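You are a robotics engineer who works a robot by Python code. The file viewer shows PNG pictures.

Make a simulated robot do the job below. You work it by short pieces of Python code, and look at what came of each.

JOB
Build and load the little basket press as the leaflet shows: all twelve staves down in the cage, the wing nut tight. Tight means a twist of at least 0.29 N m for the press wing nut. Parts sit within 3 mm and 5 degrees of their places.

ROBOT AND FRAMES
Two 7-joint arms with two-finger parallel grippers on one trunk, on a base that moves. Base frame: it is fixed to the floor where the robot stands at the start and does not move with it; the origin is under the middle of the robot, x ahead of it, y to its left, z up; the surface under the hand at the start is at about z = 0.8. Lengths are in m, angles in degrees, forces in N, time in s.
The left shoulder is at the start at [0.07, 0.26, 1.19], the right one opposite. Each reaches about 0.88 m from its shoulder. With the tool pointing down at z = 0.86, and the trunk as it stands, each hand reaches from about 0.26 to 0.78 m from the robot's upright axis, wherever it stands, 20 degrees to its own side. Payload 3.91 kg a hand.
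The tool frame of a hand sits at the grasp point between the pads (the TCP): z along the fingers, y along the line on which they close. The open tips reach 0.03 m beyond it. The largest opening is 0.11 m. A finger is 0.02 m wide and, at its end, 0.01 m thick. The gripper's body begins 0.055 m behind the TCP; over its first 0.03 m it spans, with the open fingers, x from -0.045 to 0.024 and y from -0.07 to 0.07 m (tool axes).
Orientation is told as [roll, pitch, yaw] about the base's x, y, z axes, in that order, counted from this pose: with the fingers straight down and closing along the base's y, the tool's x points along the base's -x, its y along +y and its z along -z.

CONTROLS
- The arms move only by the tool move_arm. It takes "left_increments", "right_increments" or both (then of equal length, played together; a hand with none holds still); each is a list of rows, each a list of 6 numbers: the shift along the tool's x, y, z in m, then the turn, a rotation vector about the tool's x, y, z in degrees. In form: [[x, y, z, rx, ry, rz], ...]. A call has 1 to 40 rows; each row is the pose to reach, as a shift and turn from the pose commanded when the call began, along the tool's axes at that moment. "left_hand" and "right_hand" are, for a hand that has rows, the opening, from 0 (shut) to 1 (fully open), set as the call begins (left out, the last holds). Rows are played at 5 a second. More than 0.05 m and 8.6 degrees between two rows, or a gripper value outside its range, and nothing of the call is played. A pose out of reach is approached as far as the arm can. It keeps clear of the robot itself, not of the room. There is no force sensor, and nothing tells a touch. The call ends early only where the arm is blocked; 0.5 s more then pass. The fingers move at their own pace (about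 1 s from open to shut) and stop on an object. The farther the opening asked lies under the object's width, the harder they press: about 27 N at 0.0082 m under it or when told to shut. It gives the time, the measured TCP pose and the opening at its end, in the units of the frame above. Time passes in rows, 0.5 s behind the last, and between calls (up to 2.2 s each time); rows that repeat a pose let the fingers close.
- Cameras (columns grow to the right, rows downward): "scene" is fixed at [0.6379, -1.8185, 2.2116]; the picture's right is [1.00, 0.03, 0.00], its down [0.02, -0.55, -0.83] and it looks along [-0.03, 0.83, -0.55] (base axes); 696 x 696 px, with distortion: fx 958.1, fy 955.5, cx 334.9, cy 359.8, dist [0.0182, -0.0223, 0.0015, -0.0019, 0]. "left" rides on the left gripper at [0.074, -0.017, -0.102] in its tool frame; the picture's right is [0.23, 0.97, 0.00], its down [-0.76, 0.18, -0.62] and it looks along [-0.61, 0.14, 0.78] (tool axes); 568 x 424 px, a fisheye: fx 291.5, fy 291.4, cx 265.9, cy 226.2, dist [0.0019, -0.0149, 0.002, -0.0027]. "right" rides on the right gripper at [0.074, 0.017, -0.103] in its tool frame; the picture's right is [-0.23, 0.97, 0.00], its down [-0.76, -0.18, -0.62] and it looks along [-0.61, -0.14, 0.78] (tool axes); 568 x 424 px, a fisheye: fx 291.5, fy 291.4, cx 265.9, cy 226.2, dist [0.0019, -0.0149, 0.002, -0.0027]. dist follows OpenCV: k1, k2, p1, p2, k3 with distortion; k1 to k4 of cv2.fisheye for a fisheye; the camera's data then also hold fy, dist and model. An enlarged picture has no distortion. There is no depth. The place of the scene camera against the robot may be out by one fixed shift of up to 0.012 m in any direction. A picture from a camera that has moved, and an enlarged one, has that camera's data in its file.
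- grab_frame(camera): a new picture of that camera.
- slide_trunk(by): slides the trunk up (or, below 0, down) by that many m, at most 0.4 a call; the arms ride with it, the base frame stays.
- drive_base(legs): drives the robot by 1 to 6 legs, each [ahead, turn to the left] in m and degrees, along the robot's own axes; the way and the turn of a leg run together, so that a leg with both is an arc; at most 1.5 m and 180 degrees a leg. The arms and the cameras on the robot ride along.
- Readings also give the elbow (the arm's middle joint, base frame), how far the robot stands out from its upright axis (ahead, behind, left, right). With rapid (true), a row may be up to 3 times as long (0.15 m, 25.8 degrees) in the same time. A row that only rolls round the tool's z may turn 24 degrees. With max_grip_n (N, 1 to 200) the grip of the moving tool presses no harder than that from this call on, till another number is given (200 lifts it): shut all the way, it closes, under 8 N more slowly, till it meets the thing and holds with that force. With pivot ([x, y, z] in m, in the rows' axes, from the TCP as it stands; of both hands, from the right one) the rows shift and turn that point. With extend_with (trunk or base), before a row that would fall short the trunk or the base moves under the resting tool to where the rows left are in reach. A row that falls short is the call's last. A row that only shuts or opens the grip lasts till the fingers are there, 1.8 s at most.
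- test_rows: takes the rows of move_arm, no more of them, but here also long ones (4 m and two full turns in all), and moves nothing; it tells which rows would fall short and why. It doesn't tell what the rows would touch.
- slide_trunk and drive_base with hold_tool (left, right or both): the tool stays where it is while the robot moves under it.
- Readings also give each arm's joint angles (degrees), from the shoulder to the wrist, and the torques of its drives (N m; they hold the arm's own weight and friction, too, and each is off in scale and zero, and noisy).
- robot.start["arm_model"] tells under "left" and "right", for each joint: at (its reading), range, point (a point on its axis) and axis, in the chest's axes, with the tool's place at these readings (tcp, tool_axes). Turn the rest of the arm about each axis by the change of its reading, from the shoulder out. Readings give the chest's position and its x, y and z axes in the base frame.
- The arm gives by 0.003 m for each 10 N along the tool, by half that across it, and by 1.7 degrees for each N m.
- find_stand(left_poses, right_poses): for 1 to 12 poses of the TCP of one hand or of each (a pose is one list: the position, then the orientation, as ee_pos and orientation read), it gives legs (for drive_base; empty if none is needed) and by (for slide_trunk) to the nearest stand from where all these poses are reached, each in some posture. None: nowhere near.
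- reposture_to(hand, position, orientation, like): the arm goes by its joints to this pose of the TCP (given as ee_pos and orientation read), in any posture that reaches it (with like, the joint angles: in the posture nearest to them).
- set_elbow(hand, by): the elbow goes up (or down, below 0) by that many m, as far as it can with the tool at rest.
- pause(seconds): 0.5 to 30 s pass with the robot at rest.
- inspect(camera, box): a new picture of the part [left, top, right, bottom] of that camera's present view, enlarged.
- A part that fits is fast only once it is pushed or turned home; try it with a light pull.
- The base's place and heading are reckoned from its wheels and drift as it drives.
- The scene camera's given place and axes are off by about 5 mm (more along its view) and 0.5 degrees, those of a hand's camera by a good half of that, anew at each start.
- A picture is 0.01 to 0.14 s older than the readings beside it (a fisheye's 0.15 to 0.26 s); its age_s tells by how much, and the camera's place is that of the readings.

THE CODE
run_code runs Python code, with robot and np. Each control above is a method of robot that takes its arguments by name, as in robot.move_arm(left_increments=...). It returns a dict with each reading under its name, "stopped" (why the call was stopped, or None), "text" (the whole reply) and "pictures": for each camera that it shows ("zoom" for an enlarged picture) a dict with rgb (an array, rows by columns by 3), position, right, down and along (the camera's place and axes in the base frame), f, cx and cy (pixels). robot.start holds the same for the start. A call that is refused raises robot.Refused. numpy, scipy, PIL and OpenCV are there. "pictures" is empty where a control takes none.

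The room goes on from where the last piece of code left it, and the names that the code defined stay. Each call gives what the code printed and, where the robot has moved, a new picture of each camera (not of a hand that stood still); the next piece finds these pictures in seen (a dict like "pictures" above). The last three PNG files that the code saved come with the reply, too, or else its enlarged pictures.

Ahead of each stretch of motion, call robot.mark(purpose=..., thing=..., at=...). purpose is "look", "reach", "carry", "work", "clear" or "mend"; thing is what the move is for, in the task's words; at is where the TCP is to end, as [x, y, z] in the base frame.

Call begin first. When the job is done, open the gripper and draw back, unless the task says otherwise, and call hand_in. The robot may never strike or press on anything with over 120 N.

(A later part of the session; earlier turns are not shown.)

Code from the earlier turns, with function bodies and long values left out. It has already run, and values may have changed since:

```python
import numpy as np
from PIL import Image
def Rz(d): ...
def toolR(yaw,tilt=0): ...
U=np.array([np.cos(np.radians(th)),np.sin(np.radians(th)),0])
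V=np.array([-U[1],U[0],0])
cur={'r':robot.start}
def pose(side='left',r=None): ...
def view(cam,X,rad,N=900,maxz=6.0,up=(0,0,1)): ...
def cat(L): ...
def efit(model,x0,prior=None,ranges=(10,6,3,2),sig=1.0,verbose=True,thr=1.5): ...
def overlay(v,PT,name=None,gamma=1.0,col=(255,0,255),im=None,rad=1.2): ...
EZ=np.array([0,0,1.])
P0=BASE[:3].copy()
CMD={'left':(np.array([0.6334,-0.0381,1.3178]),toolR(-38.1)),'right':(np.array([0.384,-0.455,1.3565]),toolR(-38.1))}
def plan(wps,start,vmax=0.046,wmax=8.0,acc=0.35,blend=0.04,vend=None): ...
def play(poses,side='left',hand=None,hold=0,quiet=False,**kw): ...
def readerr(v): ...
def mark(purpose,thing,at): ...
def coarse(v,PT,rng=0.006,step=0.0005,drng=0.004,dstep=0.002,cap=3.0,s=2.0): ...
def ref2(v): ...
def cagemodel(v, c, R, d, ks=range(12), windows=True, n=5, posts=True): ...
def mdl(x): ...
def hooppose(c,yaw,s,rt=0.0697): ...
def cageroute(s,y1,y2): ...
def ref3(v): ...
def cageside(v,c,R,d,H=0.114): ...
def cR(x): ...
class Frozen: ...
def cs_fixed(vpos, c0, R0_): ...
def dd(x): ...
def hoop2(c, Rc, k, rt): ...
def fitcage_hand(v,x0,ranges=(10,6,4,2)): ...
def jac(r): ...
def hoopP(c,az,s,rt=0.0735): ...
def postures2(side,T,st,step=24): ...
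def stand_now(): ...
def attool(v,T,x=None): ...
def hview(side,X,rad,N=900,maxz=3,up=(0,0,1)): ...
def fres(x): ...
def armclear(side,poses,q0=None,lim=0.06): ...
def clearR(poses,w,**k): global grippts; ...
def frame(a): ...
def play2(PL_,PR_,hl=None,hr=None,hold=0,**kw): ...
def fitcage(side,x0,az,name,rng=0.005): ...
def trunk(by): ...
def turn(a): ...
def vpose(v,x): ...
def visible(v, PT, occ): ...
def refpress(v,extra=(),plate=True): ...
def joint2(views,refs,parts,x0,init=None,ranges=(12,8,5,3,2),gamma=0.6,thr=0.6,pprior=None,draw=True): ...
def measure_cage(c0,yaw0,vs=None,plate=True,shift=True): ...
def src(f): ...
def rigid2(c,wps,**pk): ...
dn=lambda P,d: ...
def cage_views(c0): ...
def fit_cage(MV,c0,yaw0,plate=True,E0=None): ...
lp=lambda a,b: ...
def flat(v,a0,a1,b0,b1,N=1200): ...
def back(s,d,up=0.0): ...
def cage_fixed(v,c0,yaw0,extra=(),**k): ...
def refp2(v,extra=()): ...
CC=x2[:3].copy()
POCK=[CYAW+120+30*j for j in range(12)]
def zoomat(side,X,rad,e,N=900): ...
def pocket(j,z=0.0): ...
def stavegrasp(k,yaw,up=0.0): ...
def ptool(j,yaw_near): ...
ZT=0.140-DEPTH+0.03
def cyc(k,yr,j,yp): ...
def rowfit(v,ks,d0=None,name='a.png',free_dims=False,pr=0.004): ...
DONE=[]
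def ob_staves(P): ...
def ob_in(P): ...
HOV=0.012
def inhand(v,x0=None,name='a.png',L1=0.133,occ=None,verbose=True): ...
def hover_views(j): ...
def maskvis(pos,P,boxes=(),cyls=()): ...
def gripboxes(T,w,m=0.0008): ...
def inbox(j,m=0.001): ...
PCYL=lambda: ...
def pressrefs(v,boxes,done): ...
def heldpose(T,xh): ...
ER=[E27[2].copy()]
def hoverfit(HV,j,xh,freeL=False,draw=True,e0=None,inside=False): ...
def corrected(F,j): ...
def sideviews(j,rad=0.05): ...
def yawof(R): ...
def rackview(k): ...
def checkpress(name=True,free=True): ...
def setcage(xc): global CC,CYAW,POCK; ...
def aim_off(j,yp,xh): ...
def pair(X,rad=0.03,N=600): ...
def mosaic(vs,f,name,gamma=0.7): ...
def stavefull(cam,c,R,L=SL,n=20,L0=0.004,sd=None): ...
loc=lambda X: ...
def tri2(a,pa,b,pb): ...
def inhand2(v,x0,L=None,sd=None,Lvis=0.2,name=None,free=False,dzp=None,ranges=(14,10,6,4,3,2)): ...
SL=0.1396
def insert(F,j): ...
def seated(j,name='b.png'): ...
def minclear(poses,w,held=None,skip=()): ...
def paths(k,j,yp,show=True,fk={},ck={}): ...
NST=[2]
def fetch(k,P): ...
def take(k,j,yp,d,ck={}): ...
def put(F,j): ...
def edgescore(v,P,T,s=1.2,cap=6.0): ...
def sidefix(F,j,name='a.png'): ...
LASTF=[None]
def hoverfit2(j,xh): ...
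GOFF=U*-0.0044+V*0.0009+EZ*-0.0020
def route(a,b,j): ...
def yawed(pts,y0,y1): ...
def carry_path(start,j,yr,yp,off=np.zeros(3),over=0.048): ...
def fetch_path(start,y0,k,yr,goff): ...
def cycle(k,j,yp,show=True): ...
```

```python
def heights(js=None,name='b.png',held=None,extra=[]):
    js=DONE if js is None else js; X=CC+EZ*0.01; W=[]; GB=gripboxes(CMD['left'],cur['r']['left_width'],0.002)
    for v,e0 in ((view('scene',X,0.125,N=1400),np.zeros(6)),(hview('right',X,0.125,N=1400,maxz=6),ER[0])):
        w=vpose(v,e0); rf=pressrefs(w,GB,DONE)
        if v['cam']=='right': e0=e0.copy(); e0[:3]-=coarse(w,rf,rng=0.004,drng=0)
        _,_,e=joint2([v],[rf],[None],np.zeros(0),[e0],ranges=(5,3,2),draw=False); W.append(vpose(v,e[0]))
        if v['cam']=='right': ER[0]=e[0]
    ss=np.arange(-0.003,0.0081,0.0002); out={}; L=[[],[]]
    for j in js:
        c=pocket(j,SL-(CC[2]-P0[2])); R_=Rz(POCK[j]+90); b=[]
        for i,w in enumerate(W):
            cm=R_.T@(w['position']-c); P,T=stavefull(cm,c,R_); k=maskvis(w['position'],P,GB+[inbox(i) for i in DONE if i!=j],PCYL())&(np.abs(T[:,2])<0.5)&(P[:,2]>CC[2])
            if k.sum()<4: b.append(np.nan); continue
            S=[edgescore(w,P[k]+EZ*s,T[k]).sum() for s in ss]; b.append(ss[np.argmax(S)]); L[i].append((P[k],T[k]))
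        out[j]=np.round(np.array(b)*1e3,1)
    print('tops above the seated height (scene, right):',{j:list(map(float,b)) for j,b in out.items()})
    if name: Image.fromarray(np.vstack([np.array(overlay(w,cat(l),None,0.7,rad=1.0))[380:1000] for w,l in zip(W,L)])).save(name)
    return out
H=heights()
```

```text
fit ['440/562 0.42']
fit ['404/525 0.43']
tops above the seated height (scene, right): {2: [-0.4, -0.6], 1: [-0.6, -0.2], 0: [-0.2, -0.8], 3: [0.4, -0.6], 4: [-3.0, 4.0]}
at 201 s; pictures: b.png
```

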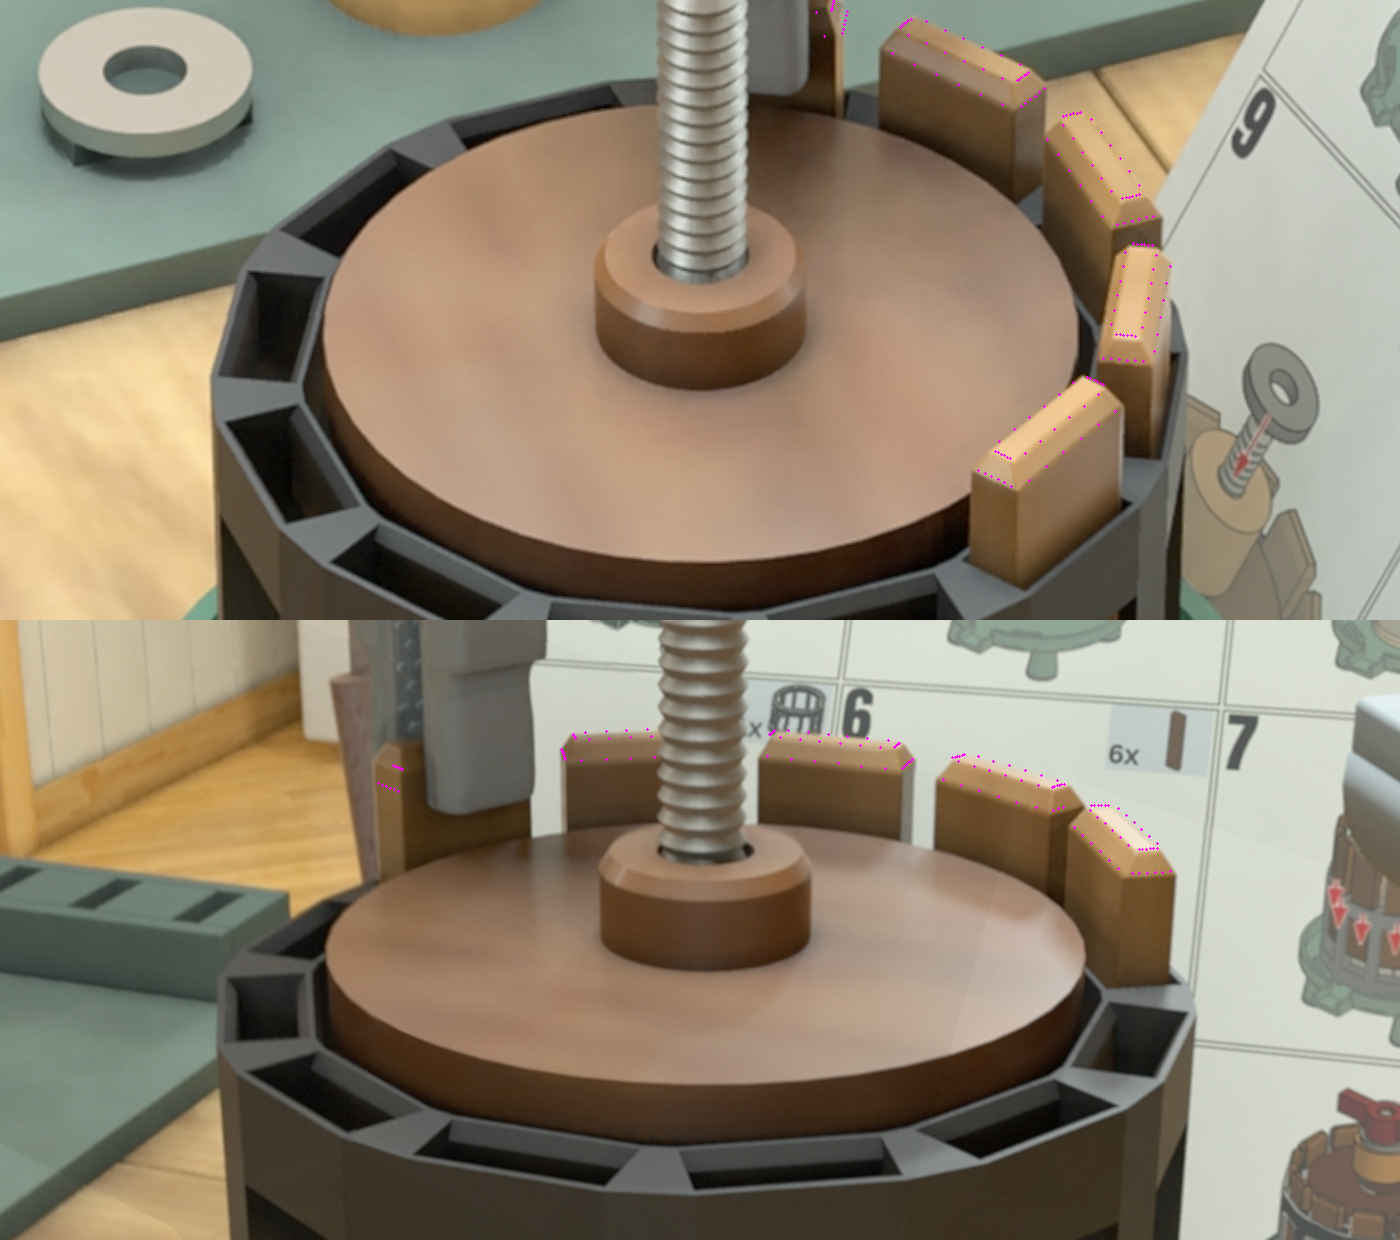

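```python
F=LASTF[0]; p,R=CMD['left']; v=hview('left',p+R@[0,0,0.03],0.04,N=900,maxz=4,up=tuple(-R[:,0]))
c,Rs=heldpose(v['cmd'],F['xh']); overlay(v,stavefull(Rs.T@(v['position']-c),c,Rs,L=0.035),'a.png',0.7); print(F['xh']*1000)
x=inhand2(v,F['xh'],Lvis=0.025,dzp=(0,0.004),ranges=(20,14,10,6,4,3,2))
vl=hview('left',CC*0.45+pocket(4)*0.55,0.125,N=1300,maxz=5,up=tuple(-R[:,0])); T=vl['cmd']; rf=pressrefs(vl,gripboxes(T,0.009),DONE)
e=np.r_[-coarse(vl,rf,rng=0.004,drng=0.004),0,0,0]
e,sd=efit(lambda x:[(vpose(vl,x),rf)],e,prior=lambda x:x/[0.003,0.003,0.003,0.005,0.005,0.005],ranges=(12,8,5,3,2),thr=0.6); print(e*1000,readerr(vl)*1000)
overlay(vpose(vl,e),rf,'b.png',0.6); print(cur['r']['text'])
```

```text
[-0.3942  0.0913  1.3527 -1.3063  4.2393 -5.3286]
fit ['32/34 0.31']
in hand [-0.57 -0.    1.12] [-0.61 -0.96  0.15] [] sd [0.25 0.08 0.43]
fit ['287/318 0.41']
[ 2.4255  0.8823  3.1815  4.6555 -1.1595 -4.0297] [ 0.9607  1.0797 -0.5701  3.5583 -1.8894 -5.3348]
time_s: 200.7
left_ee_pos: [0.625, -0.1266, 1.0074]
left_orientation: [0.1, 0.3, 172.3]
left_width: 0.0091
left_joint angles: [91.1, 28.5, -119.9, 81.9, -60.8, 4.6, -5.6]
left_joint torques: [22.04, 1.02, 6.11, -0.42, 0.18, 0.11, -0.03]
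left_elbow: [0.5837, 0.0787, 1.3856]
right_ee_pos: [0.437, -0.447, 1.1058]
right_orientation: [90.6, -0.1, -36.6]
right_width: 0.0398
right_joint angles: [59.7, 28.9, -79.7, 61.4, -16.9, 58.0, 140.4]
right_joint torques: [23.0, 2.35, 7.37, 2.07, 1.28, 0.54, 0.04]
right_elbow: [0.0444, -0.5599, 1.2238]
left joints allow a turn about the tool's z of: [180.0, -190.0]
trunk travel left (down, up): [-0.903, 0.037]
robot x, y, heading: [0.0007, 0.0002, -37.4]
stands out: [0.676, 0.284, 0.5, 0.491]
chest position: [0.0005, -0.0004, 1.3929]
chest axes: [[0.7934, -0.6087, -0.0004], [0.6087, 0.7934, -0.0002], [0.0004, -0.0001, 1.0]]
at 201 s; pictures: a.png, b.png
```

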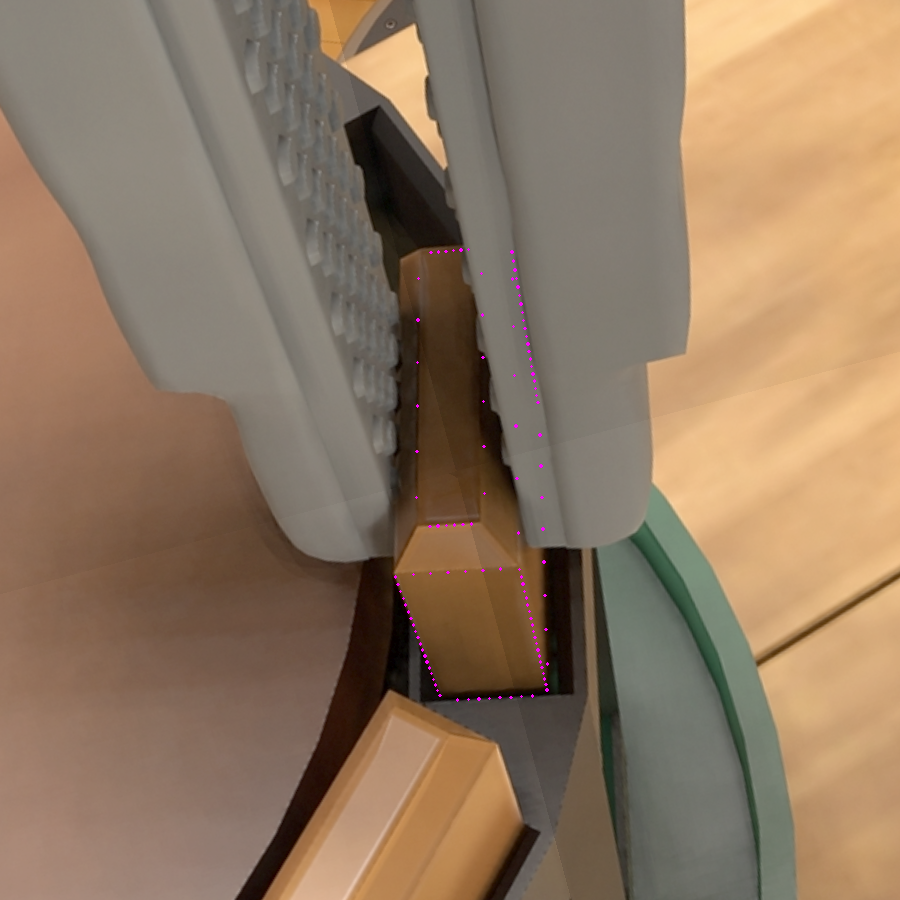

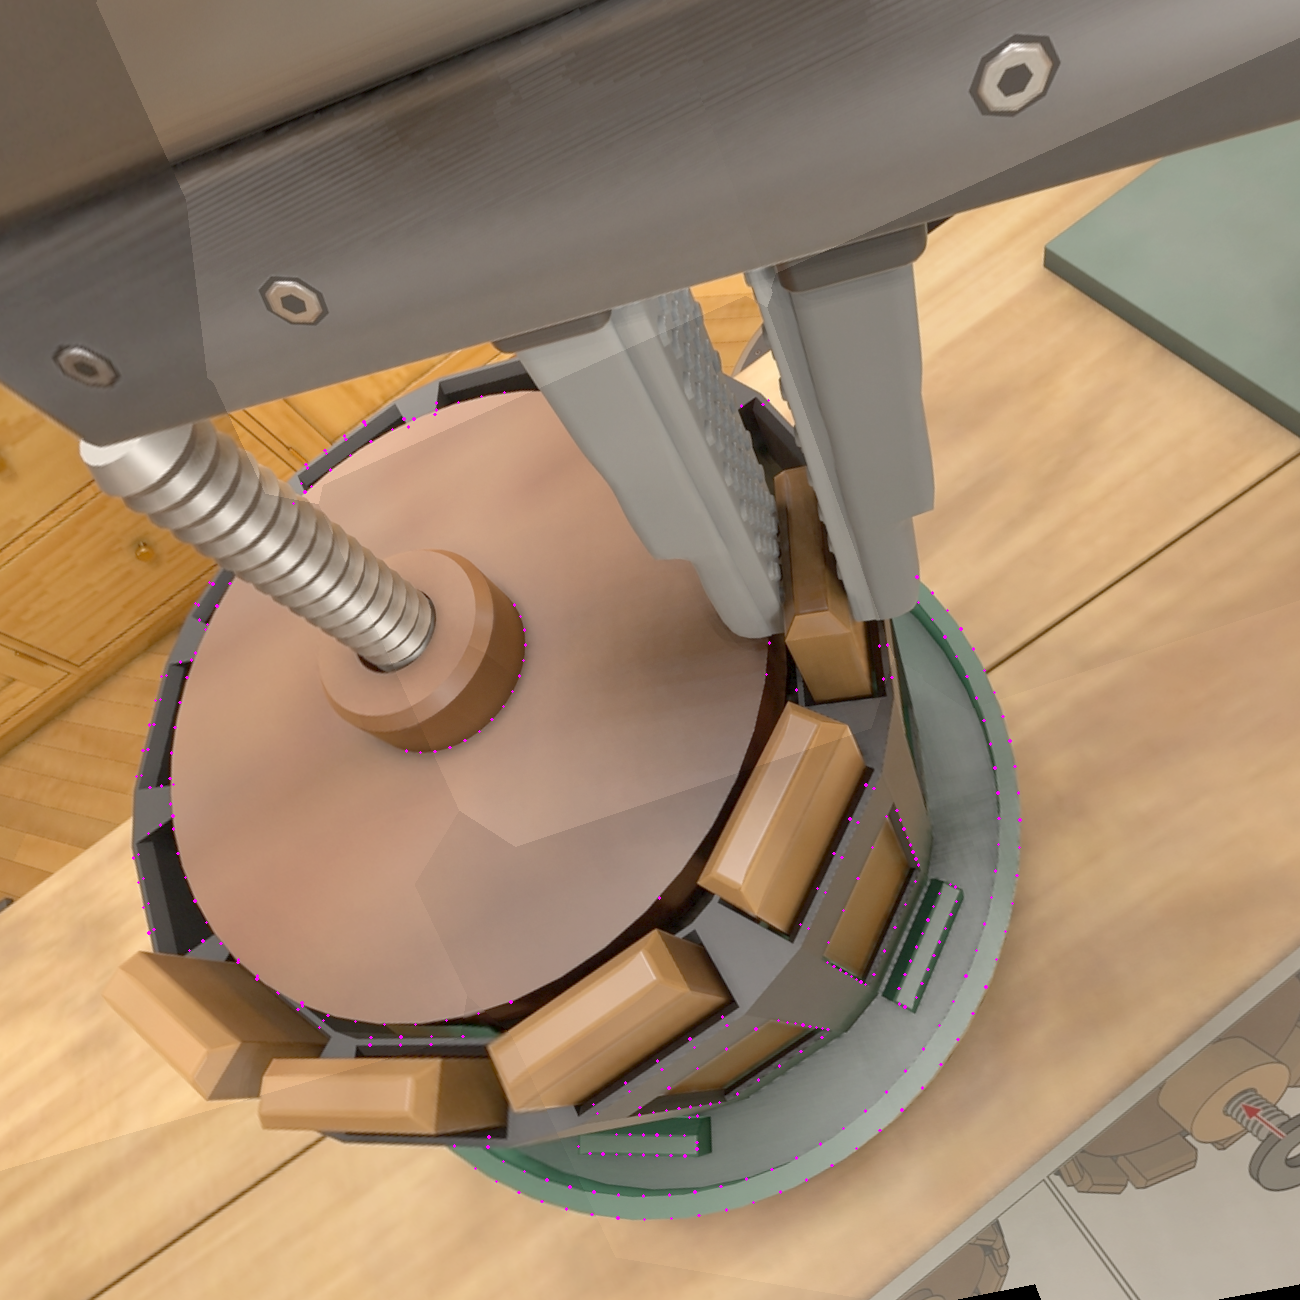

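```python
p,R=CMD['left']; play([(p-EZ*0.0025,R),(p-EZ*0.004,R)],'left')
def toolfit(j,name=None):
    p,R=CMD['left']; vl=hview('left',CC*0.45+pocket(j)*0.55,0.125,N=1300,maxz=5,up=tuple(-R[:,0])); T=vl['cmd']; rf=pressrefs(vl,gripboxes(T,0.009),DONE)
    e=np.r_[-coarse(vl,rf,rng=0.004,drng=0.004),0,0,0]
    e,sd=efit(lambda x:[(vpose(vl,x),rf)],e,prior=lambda x:x/[0.003,0.003,0.003,0.005,0.005,0.005],ranges=(12,8,5,3,2),thr=0.6); print('tool err',np.round(e*1000,1),'read',np.round(readerr(vl)*1000,1))
    if name: overlay(vpose(vl,e),rf,name,0.6)
    return e
e=toolfit(4); H=heights()
```

```text
t 201.2 stopped None pos [ 0.6248 -0.1267  1.0072] err mm [0.8 1.  3.2] rot [ 0.2  -0.11 -0.21] w 0.0091
   q [91.0, 28.3, -119.9, 81.5, -60.8, 4.7, -5.8] tau [17.87, 0.44, 5.28, -0.23, 0.69, 0.13, -0.11] chest [-0.0001, 0.0006, 1.3931]
fit ['271/305 0.41']
tool err [ 2.6  0.7  2.9  5.7  0.3 -4.9] read [ 0.8  1.   3.2  3.6 -1.9 -3.6]
fit ['438/562 0.43']
fit ['409/524 0.47']
tops above the seated height (scene, right): {2: [-0.4, -0.6], 1: [-0.8, -0.4], 0: [-0.2, -0.8], 3: [0.4, -0.4], 4: [-0.4, -0.8]}
at 201 s; pictures: scene, b.png
```

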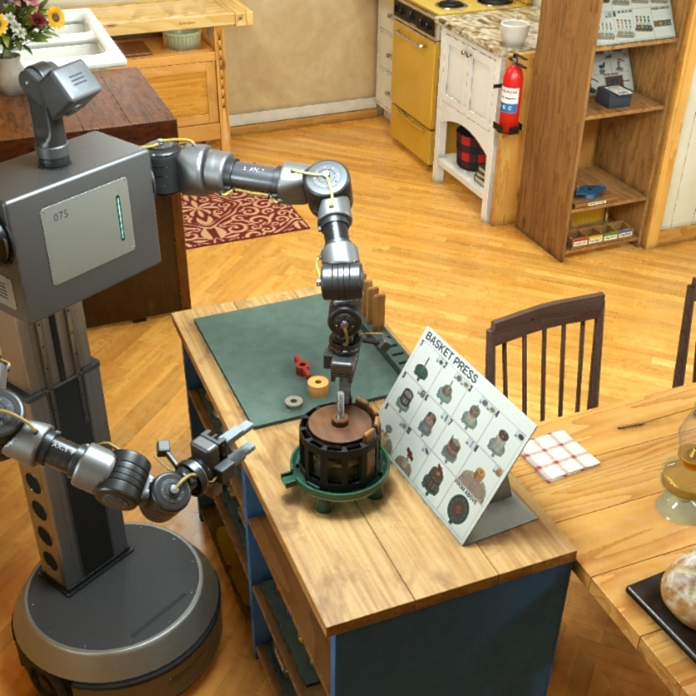

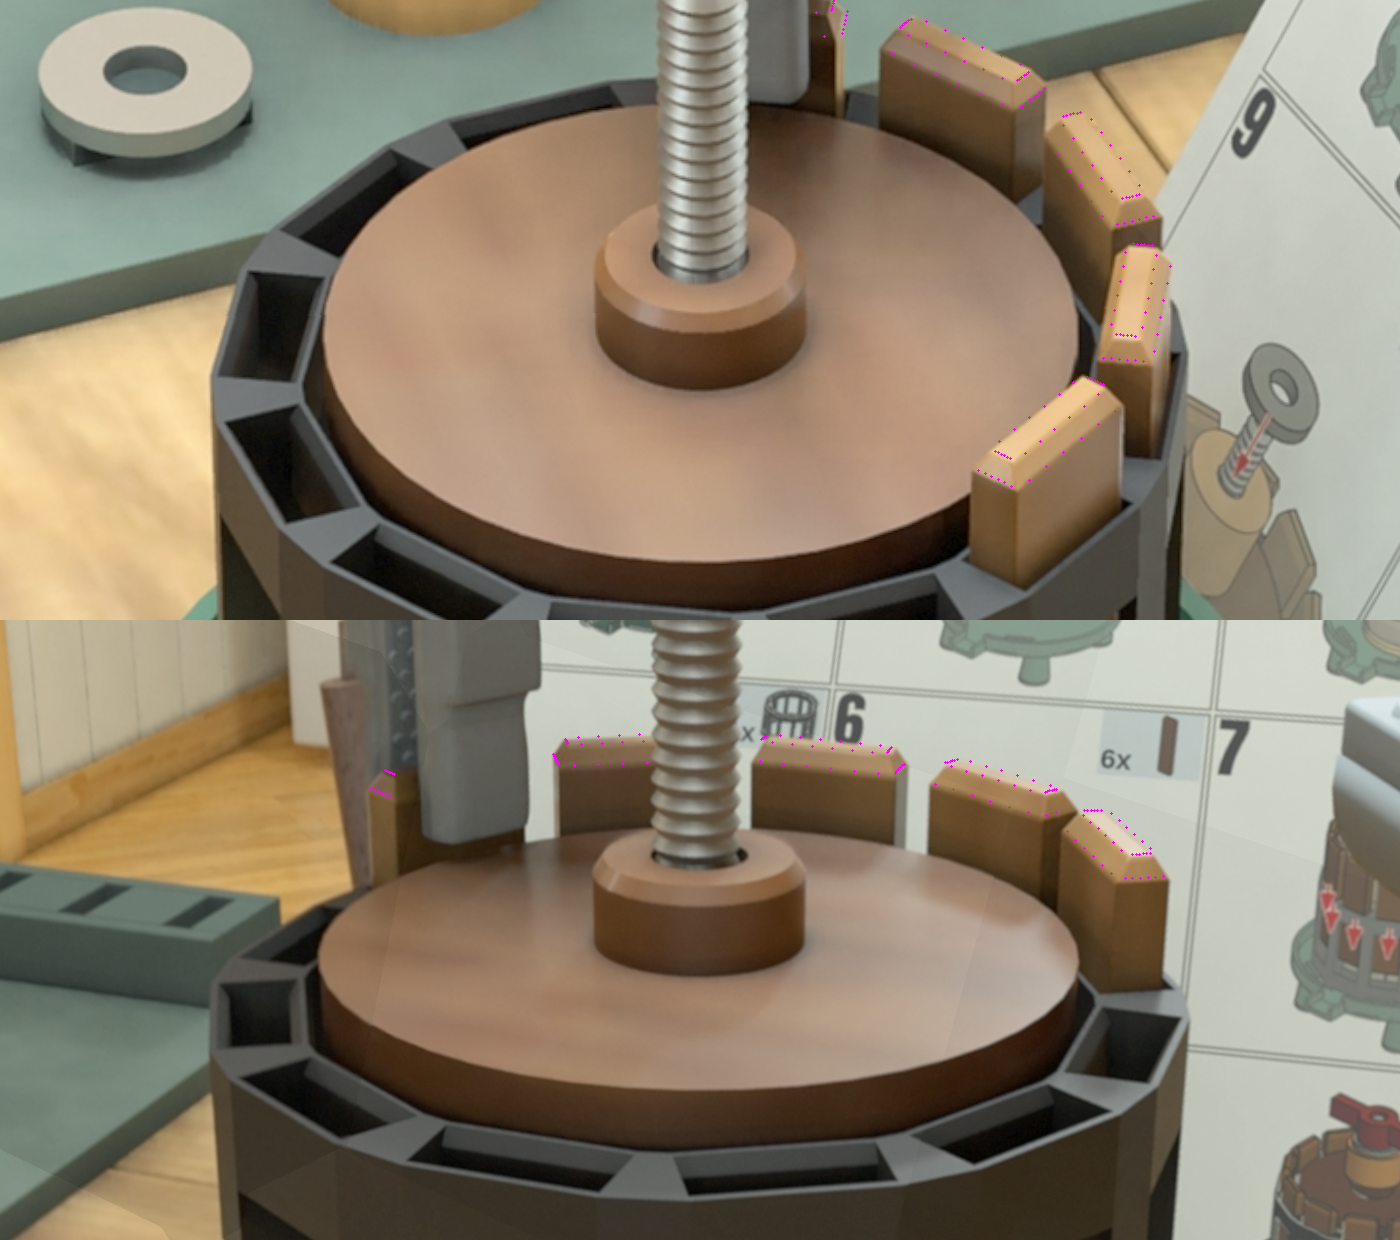

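```python
def fetch(k,P):
    n=NST[0]
    mark('clear','stave %d'%n,CMD['left'][0]+EZ*0.05)
    p,R=CMD['left']; dz=np.clip(pose('left')[0][2]-p[2]-0.001,0,0.003)
    r=play([(p+EZ*dz,R)],'left',hand=0.22,quiet=True) if dz<0.001 else play([(p+EZ*dz,R)]*2,'left',hand=0.22,quiet=True)
    assert r['left_width']>0.02,r['left_width']
    NST[0]=n=n+1
    mark('reach','stave %d'%n,P[-1][0]); play(P,'left')
    v,ks=rackview(k); x=rowfit(v,ks,name=None); d=x[:3]-GOFF
    xc,_,_=checkpress(name=False); setcage(xc)
    print('off the grasp u,v,z',np.round([d@U*1e3,d@V*1e3,d[2]*1e3],1))
    return d
# a gentler last few mm, so that the pictures show the hand at rest
_plan=plan
def soft(P,d=0.0012):
    p,R=P[-1]; q=P[-2][0]; u=(q-p)/max(np.linalg.norm(q-p),1e-9); return P[:-1]+[(p+u*min(d,0.3*np.linalg.norm(q-p)),R),(p,R)]
_cp,_fp=carry_path,fetch_path
carry_path=lambda *a,**k: soft(_cp(*a,**k))
GOFF=U*-0.0048+V*0.0009+EZ*-0.0022
cycle(5,5,ptool(5,-157),show=False)
P,t=paths(6,11,ptool(11,-157))
```

```text
t 206.1 stopped None pos [0.7069 0.3894 0.9666] err mm [ 1.8  0.6 -0. ] rot [ 0.14  0.17 -0.15] w 0.024
   q [85.5, 79.9, -127.5, 66.7, -50.4, 14.5, -36.2] tau [9.53, 4.25, 5.29, -1.91, 0.25, -0.06, -0.02] chest [0.0022, 0.0011, 1.3927]
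fit ['136/165 0.38']
row off u,v,z [-4.39  0.98 -0.44] rot [-0.12 -0.25  0.2 ] sd [0.07 0.04 0.08]
fit ['255/269 0.35', '280/295 0.33', '226/247 0.27', '272/281 0.43']
cage [ -0.39  -0.46 114.38] yaw -0.44 scene err [ 0.05 -0.25  0.18]
off the grasp u,v,z [0.4 0.1 1.8]
fit ['70/71 0.39']
in hand [ 0.52 -0.15 -2.32] [-0.37 -0.44 -0.15] [] sd [0.14 0.05 0.24]
t 211.1 stopped None pos [ 0.588  -0.1314  1.1307] err mm [ 2.   0.8 -1. ] rot [ 0.05  0.13 -0.03] w 0.0087
   q [104.6, 30.4, -115.7, 97.2, -70.6, 10.3, 35.8] tau [22.13, 0.97, 7.26, -0.92, 0.27, -0.02, 0.0] chest [-0.0001, -0.0012, 1.3947]
fit ['97/102 0.24']
in hand [ 0.67  0.02 -2.62] [-0.08  0.   -0.34] [] sd [0.12 0.04 0.21]
fit ['337/369 0.36']
foot rad -0.06 tan -2.05 up 12.56 | top rad -0.36 tan -2.32 | yaw 0.20
tool err [ 3.1  0.6 -0.5  2.4  3.2 -2.5] read [ 2.   0.8 -1.   0.9  2.3 -0.6]
fit ['346/556 0.32']
fit ['338/526 0.44']
side dz [-0.4  1.2] -> foot rad -0.04 tan -2.17 up 12.96 | top rad -0.32 tan -2.48 | depth 16.2
t 213.8 stopped None pos [ 0.585  -0.1313  1.0046] err mm [ 1.4  1.5 -0.5] rot [ 0.1   0.07 -0.23] w 0.0087
   q [91.3, 27.7, -119.8, 89.8, -60.9, 1.2, 31.7] tau [21.69, 2.05, 6.42, 0.41, 0.13, 0.21, -0.08] chest [-0.0001, -0.0024, 1.3914]
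rows 12 z err mm -0.5
19 24 every row is in reach
fetch {'finger-stack': (0.0128, 0.0), 'finger-cage': (0.0218, 0.0), 'finger-in': (0.0064, 0.0), 'body-rod': (0.0247, 0.0), 'finger-staves': (0.006, 16.5)}
carry {'held-rack': (0.0182, 0.0), 'held-in': (0.0077, 19.0), 'held-stack': (0.0063, 21.0), 'held-cage': (0.012, 21.0)}
down {'finger-stack': (0.003, 2.0), 'finger-in': (0.0139, 2.0), 'finger-cage': (0.012, 2.0), 'body-rod': (0.0174, 2.0)}
at 214 s; pictures: scene, left, c.png, a.png, b.png
```

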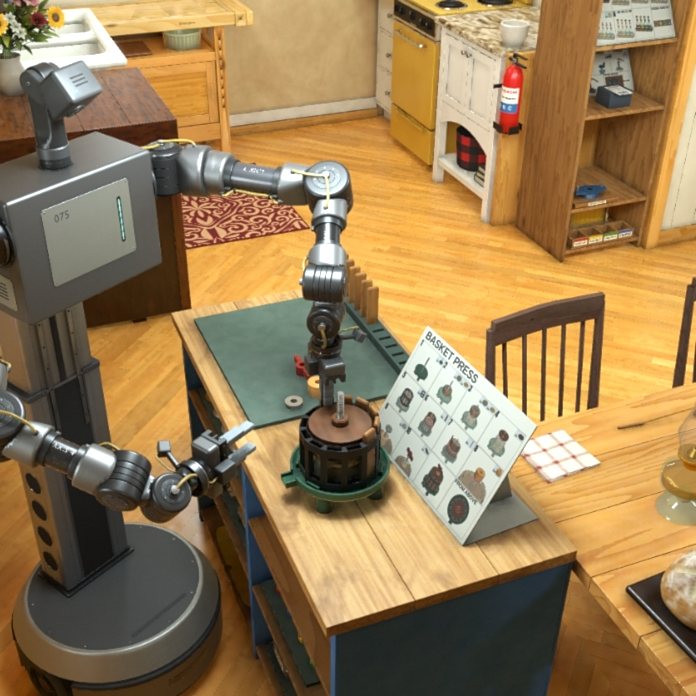

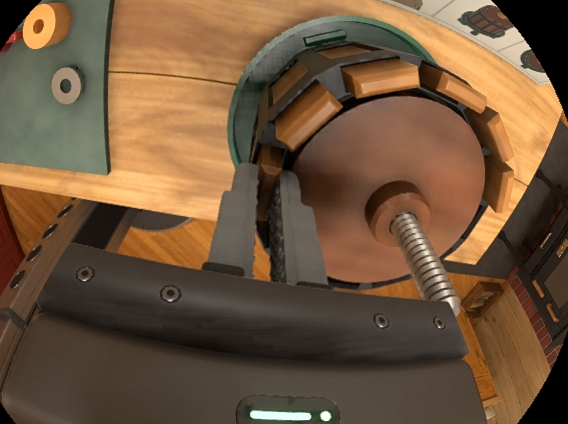

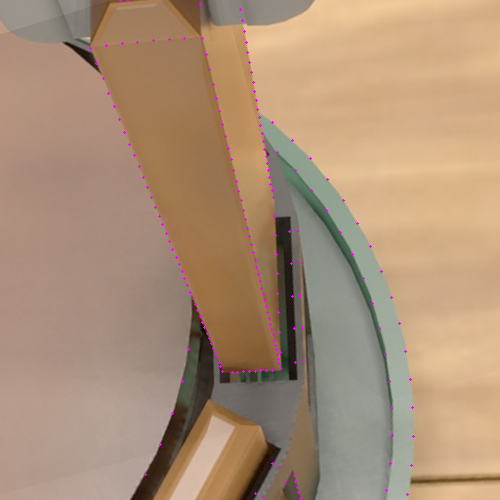

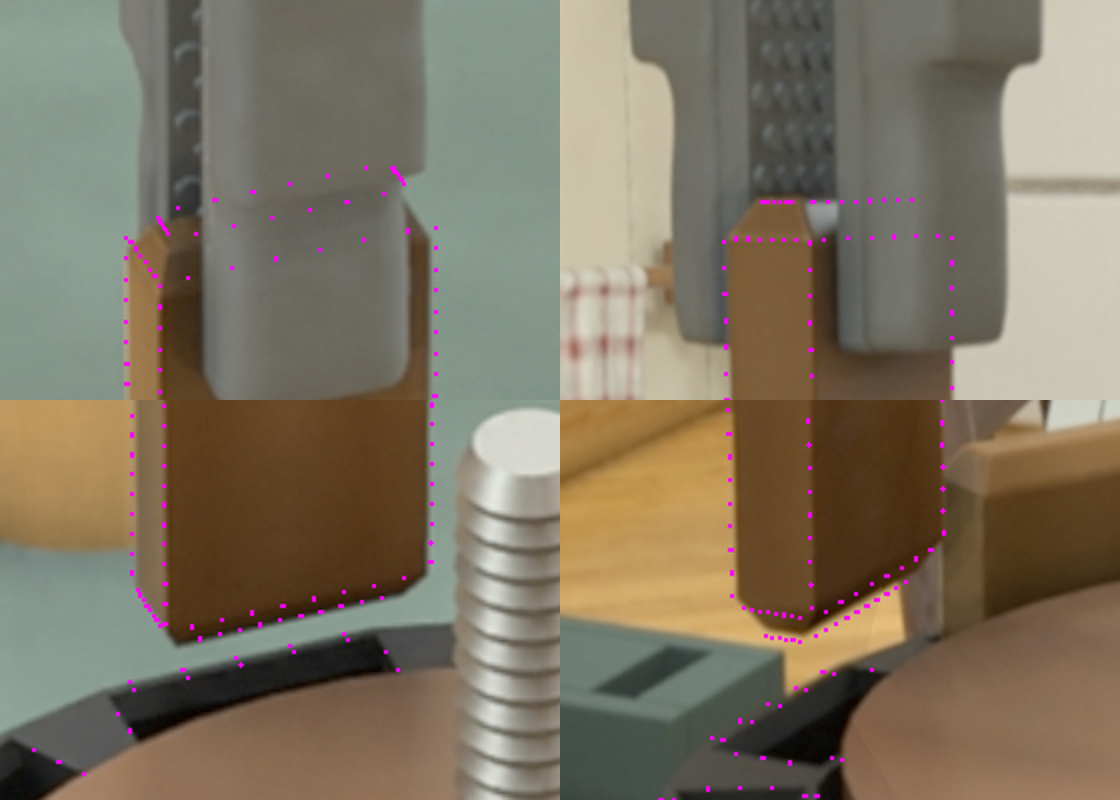

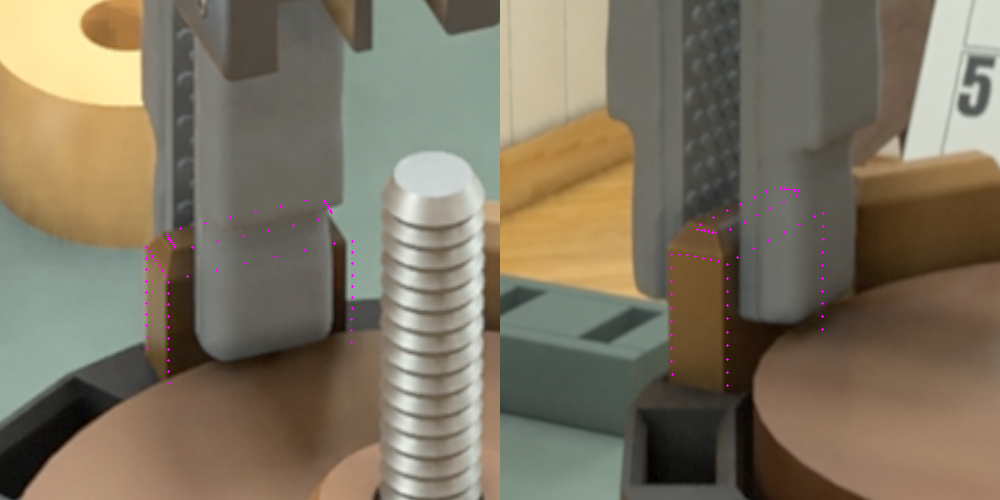

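```python
TOFF=np.array([0.0022,0.0009,-0.0008])
cycle(6,11,ptool(11,-157),show=False)
P,t=paths(7,10,ptool(10,-187))
```

```text
t 219.0 stopped None pos [0.6911 0.4272 0.9672] err mm [2.8 0.  0.6] rot [ 0.    0.   -0.55] w 0.0237
   q [87.3, 83.8, -130.1, 66.1, -49.8, 15.7, -40.7] tau [7.83, 3.53, 5.34, -1.9, 0.16, -0.08, -0.06] chest [0.0014, 0.0001, 1.3925]
fit ['136/165 0.38']
row off u,v,z [-5.5   1.94 -1.29] rot [-0.03 -0.21  0.53] sd [0.07 0.04 0.09]
fit ['256/269 0.32', '269/279 0.33', '226/247 0.28', '266/268 0.37']
cage [ -0.39  -0.48 114.41] yaw -0.44 scene err [ 0.05 -0.25  0.18]
off the grasp u,v,z [-0.7  1.   0.9]
fit ['67/71 0.23']
in hand [-0.56  0.21 -0.66] [ 0.27 -0.37  0.32] [] sd [0.13 0.05 0.23]
t 224.5 stopped None pos [ 0.6458 -0.277   1.1309] err mm [-0.8 -0.7 -2.5] rot [ 0.04 -0.09 -0.53] w 0.009
   q [98.7, 1.7, -124.8, 41.6, -72.3, 31.3, 11.9] tau [27.05, 2.7, 4.2, -3.39, 0.33, -0.05, 0.0] chest [0.0009, -0.0003, 1.3928]
fit ['97/103 0.34']
in hand [-0.41  0.13 -0.91] [ 0.22  0.03 -0.07] [] sd [0.14 0.05 0.26]
fit ['358/392 0.41']
foot rad -0.48 tan 0.13 up 13.65 | top rad 0.47 tan 0.32 | yaw -0.47
tool err [ 1.5  0.7  0.6  2.1  2.9 -9.3] read [-0.8 -0.7 -2.5  0.7 -1.6 -9.3]
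fit ['435/519 0.32']
fit ['345/501 0.37']
side dz [-2.4  0.4] -> foot rad -0.37 tan -0.45 up 11.65 | top rad 0.64 tan -0.44 | depth 14.7
t 227.1 stopped None pos [ 0.6456 -0.2754  1.0056] err mm [-1.1  0.   0.3] rot [ 0.16  0.18 -0.3 ] w 0.009
   q [85.6, -2.4, -133.4, 30.9, -60.0, 33.2, 14.5] tau [22.67, 1.52, 2.06, -3.18, -0.18, 0.11, -0.05] chest [-0.0003, -0.0001, 1.3897]
rows 11 z err mm 0.3
23 25 every row is in reach
fetch {'finger-stack': (0.0129, 0.0), 'finger-cage': (0.0218, 0.0), 'finger-in': (0.0068, 0.0), 'body-rod': (0.0239, 0.0), 'finger-rod': (0.021, 2.5), 'finger-staves': (0.006, 20.5)}
carry {'held-rack': (0.0191, 0.0), 'held-in': (0.0077, 20.0), 'held-rod': (0.0226, 16.5), 'held-stack': (0.0066, 22.0), 'held-cage': (0.012, 22.0)}
down {'finger-stack': (0.003, 2.0), 'finger-in': (0.0139, 2.0), 'finger-cage': (0.012, 2.0), 'body-rod': (0.0176, 2.0)}
at 227 s; pictures: scene, left, c.png, a.png, b.png
```

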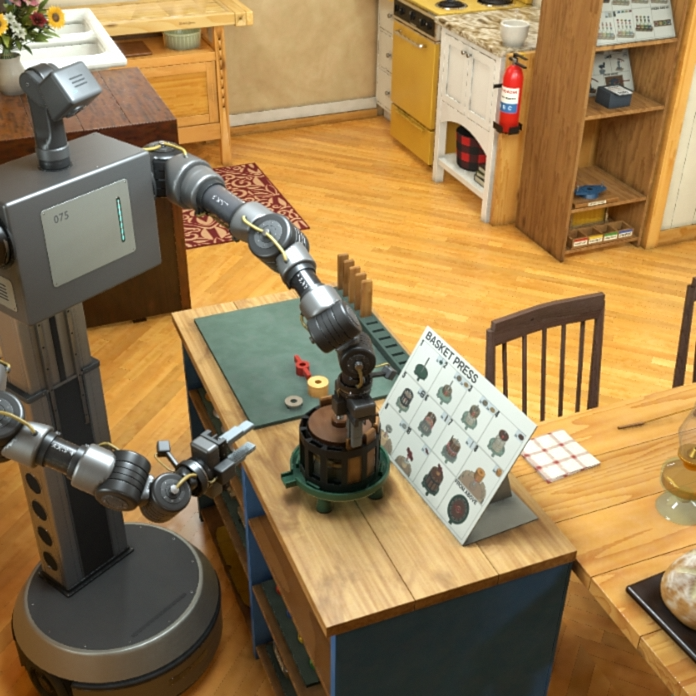

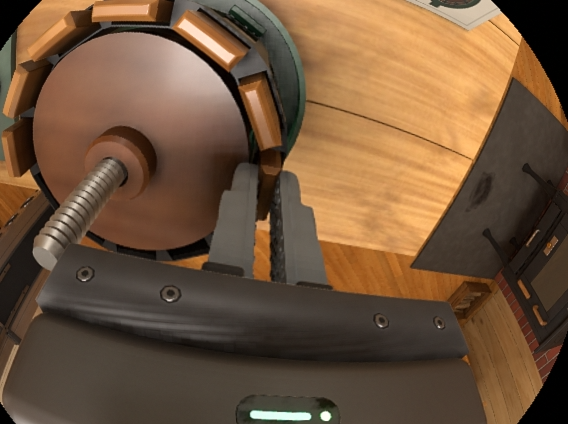

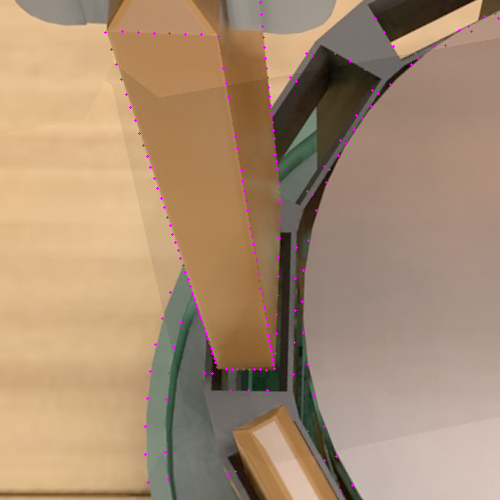

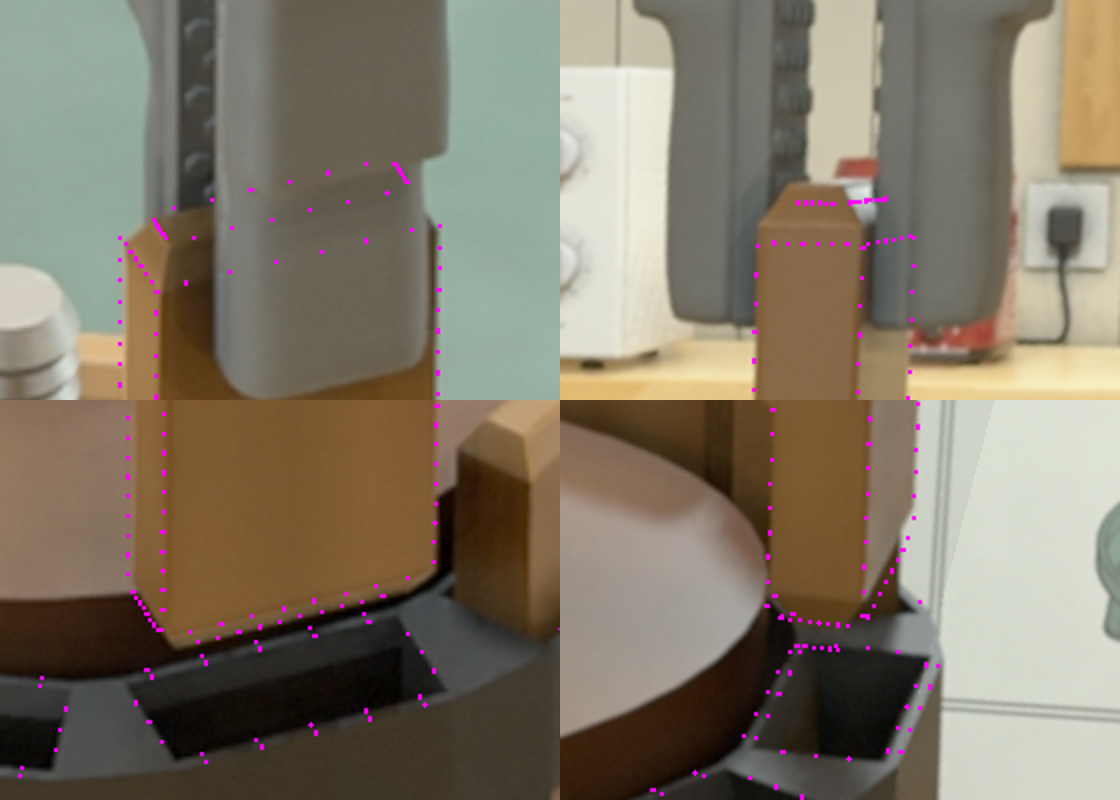

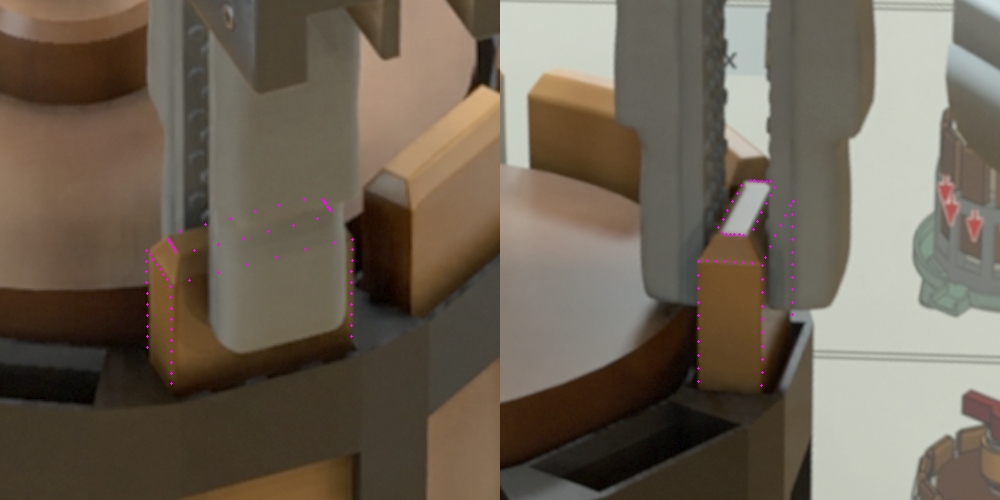

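```python
GOFF=U*-0.0050+V*0.0012+EZ*-0.0020
TOFF=np.array([0.0012,0.0005,-0.0012])
cycle(7,10,ptool(10,-187),show=False)
P,t=paths(8,9,ptool(9,-217))
```

```text
t 232.8 stopped None pos [0.674  0.4654 0.9649] err mm [ 2.8 -0.4 -1.9] rot [ 0.22 -0.01 -0.55] w 0.024
   q [87.7, 87.0, -132.6, 64.5, -48.2, 17.5, -44.5] tau [5.32, 2.54, 4.73, -2.41, 0.31, -0.02, 0.0] chest [0.0013, 0.0, 1.3905]
fit ['142/165 0.36']
row off u,v,z [-4.76  1.14  0.25] rot [-0.18 -0.31  0.53] sd [0.07 0.04 0.08]
fit ['249/262 0.34', '253/263 0.30', '224/244 0.26', '249/251 0.36']
cage [ -0.4   -0.47 114.4 ] yaw -0.44 scene err [ 0.05 -0.24  0.18]
off the grasp u,v,z [ 0.2 -0.1  2.3]
corrected
fit ['68/70 0.31']
in hand [-1.08  0.14  1.31] [ 0.35 -0.31  0.14] [] sd [0.15 0.05 0.26]
t 239.6 stopped None pos [ 0.6073 -0.2855  1.1328] err mm [-0.6 -3.1 -2.9] rot [ 0.11  0.09 -0.13] w 0.0088
   q [102.2, 3.7, -123.9, 56.2, -68.3, 28.2, -5.7] tau [26.08, 2.39, 4.9, -3.15, 0.27, -0.1, 0.01] chest [0.0008, -0.0014, 1.3905]
fit ['98/102 0.22']
in hand [-1.71  0.2   2.13] [0.25 0.15 0.09] [] sd [0.12 0.04 0.21]
fit ['350/382 0.45']
foot rad 0.03 tan -0.31 up 10.23 | top rad 1.14 tan -0.14 | yaw -0.30
tool err [ 1.   0.2 -2.2  4.1  3.4 -3.8] read [-0.6 -3.1 -2.9  2.   1.5 -2.3]
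fit ['394/476 0.30']
fit ['337/464 0.30']
side dz [-0.8  1. ] -> foot rad 0.02 tan -0.28 up 10.33 | top rad 1.13 tan -0.10 | depth 11.4
t 242.1 stopped None pos [ 0.6077 -0.2816  1.0094] err mm [-0.4 -0.5  0.9] rot [-0.21  0.3  -0.03] w 0.0088
   q [88.7, 1.9, -126.4, 47.9, -59.9, 22.7, -7.0] tau [24.92, 2.83, 3.08, -3.58, -0.21, -0.35, -0.06] chest [0.0, -0.0015, 1.3901]
rows 11 z err mm 0.9
24 25 left hand would fall short: row 18, 23, 24, 25, 26, 27, 28, 29, 30 (row 18: joint 5 at its end (1 is at the shoulder); short by 0.017 m and 1.0 degrees; another posture of the arm reaches the last pose; with extend_with the robot looks for a place from which the rows are in reach)
fetch {'finger-stack': (0.0162, 0.0), 'finger-cage': (0.0252, 0.0), 'finger-in': (0.0067, 0.0), 'body-rod': (0.027, 0.0), 'finger-rod': (0.0155, 2.5), 'finger-staves': (0.0057, 23.0)}
carry {'held-rack': (0.02, 0.0), 'held-in': (0.0077, 20.0), 'held-stack': (0.0067, 22.0), 'held-cage': (0.012, 22.0)}
down {'finger-stack': (0.003, 2.0), 'finger-in': (0.0139, 2.0), 'finger-cage': (0.012, 2.0), 'body-rod': (0.0177, 2.0)}
at 242 s; pictures: scene, left, c.png, a.png, b.png
```

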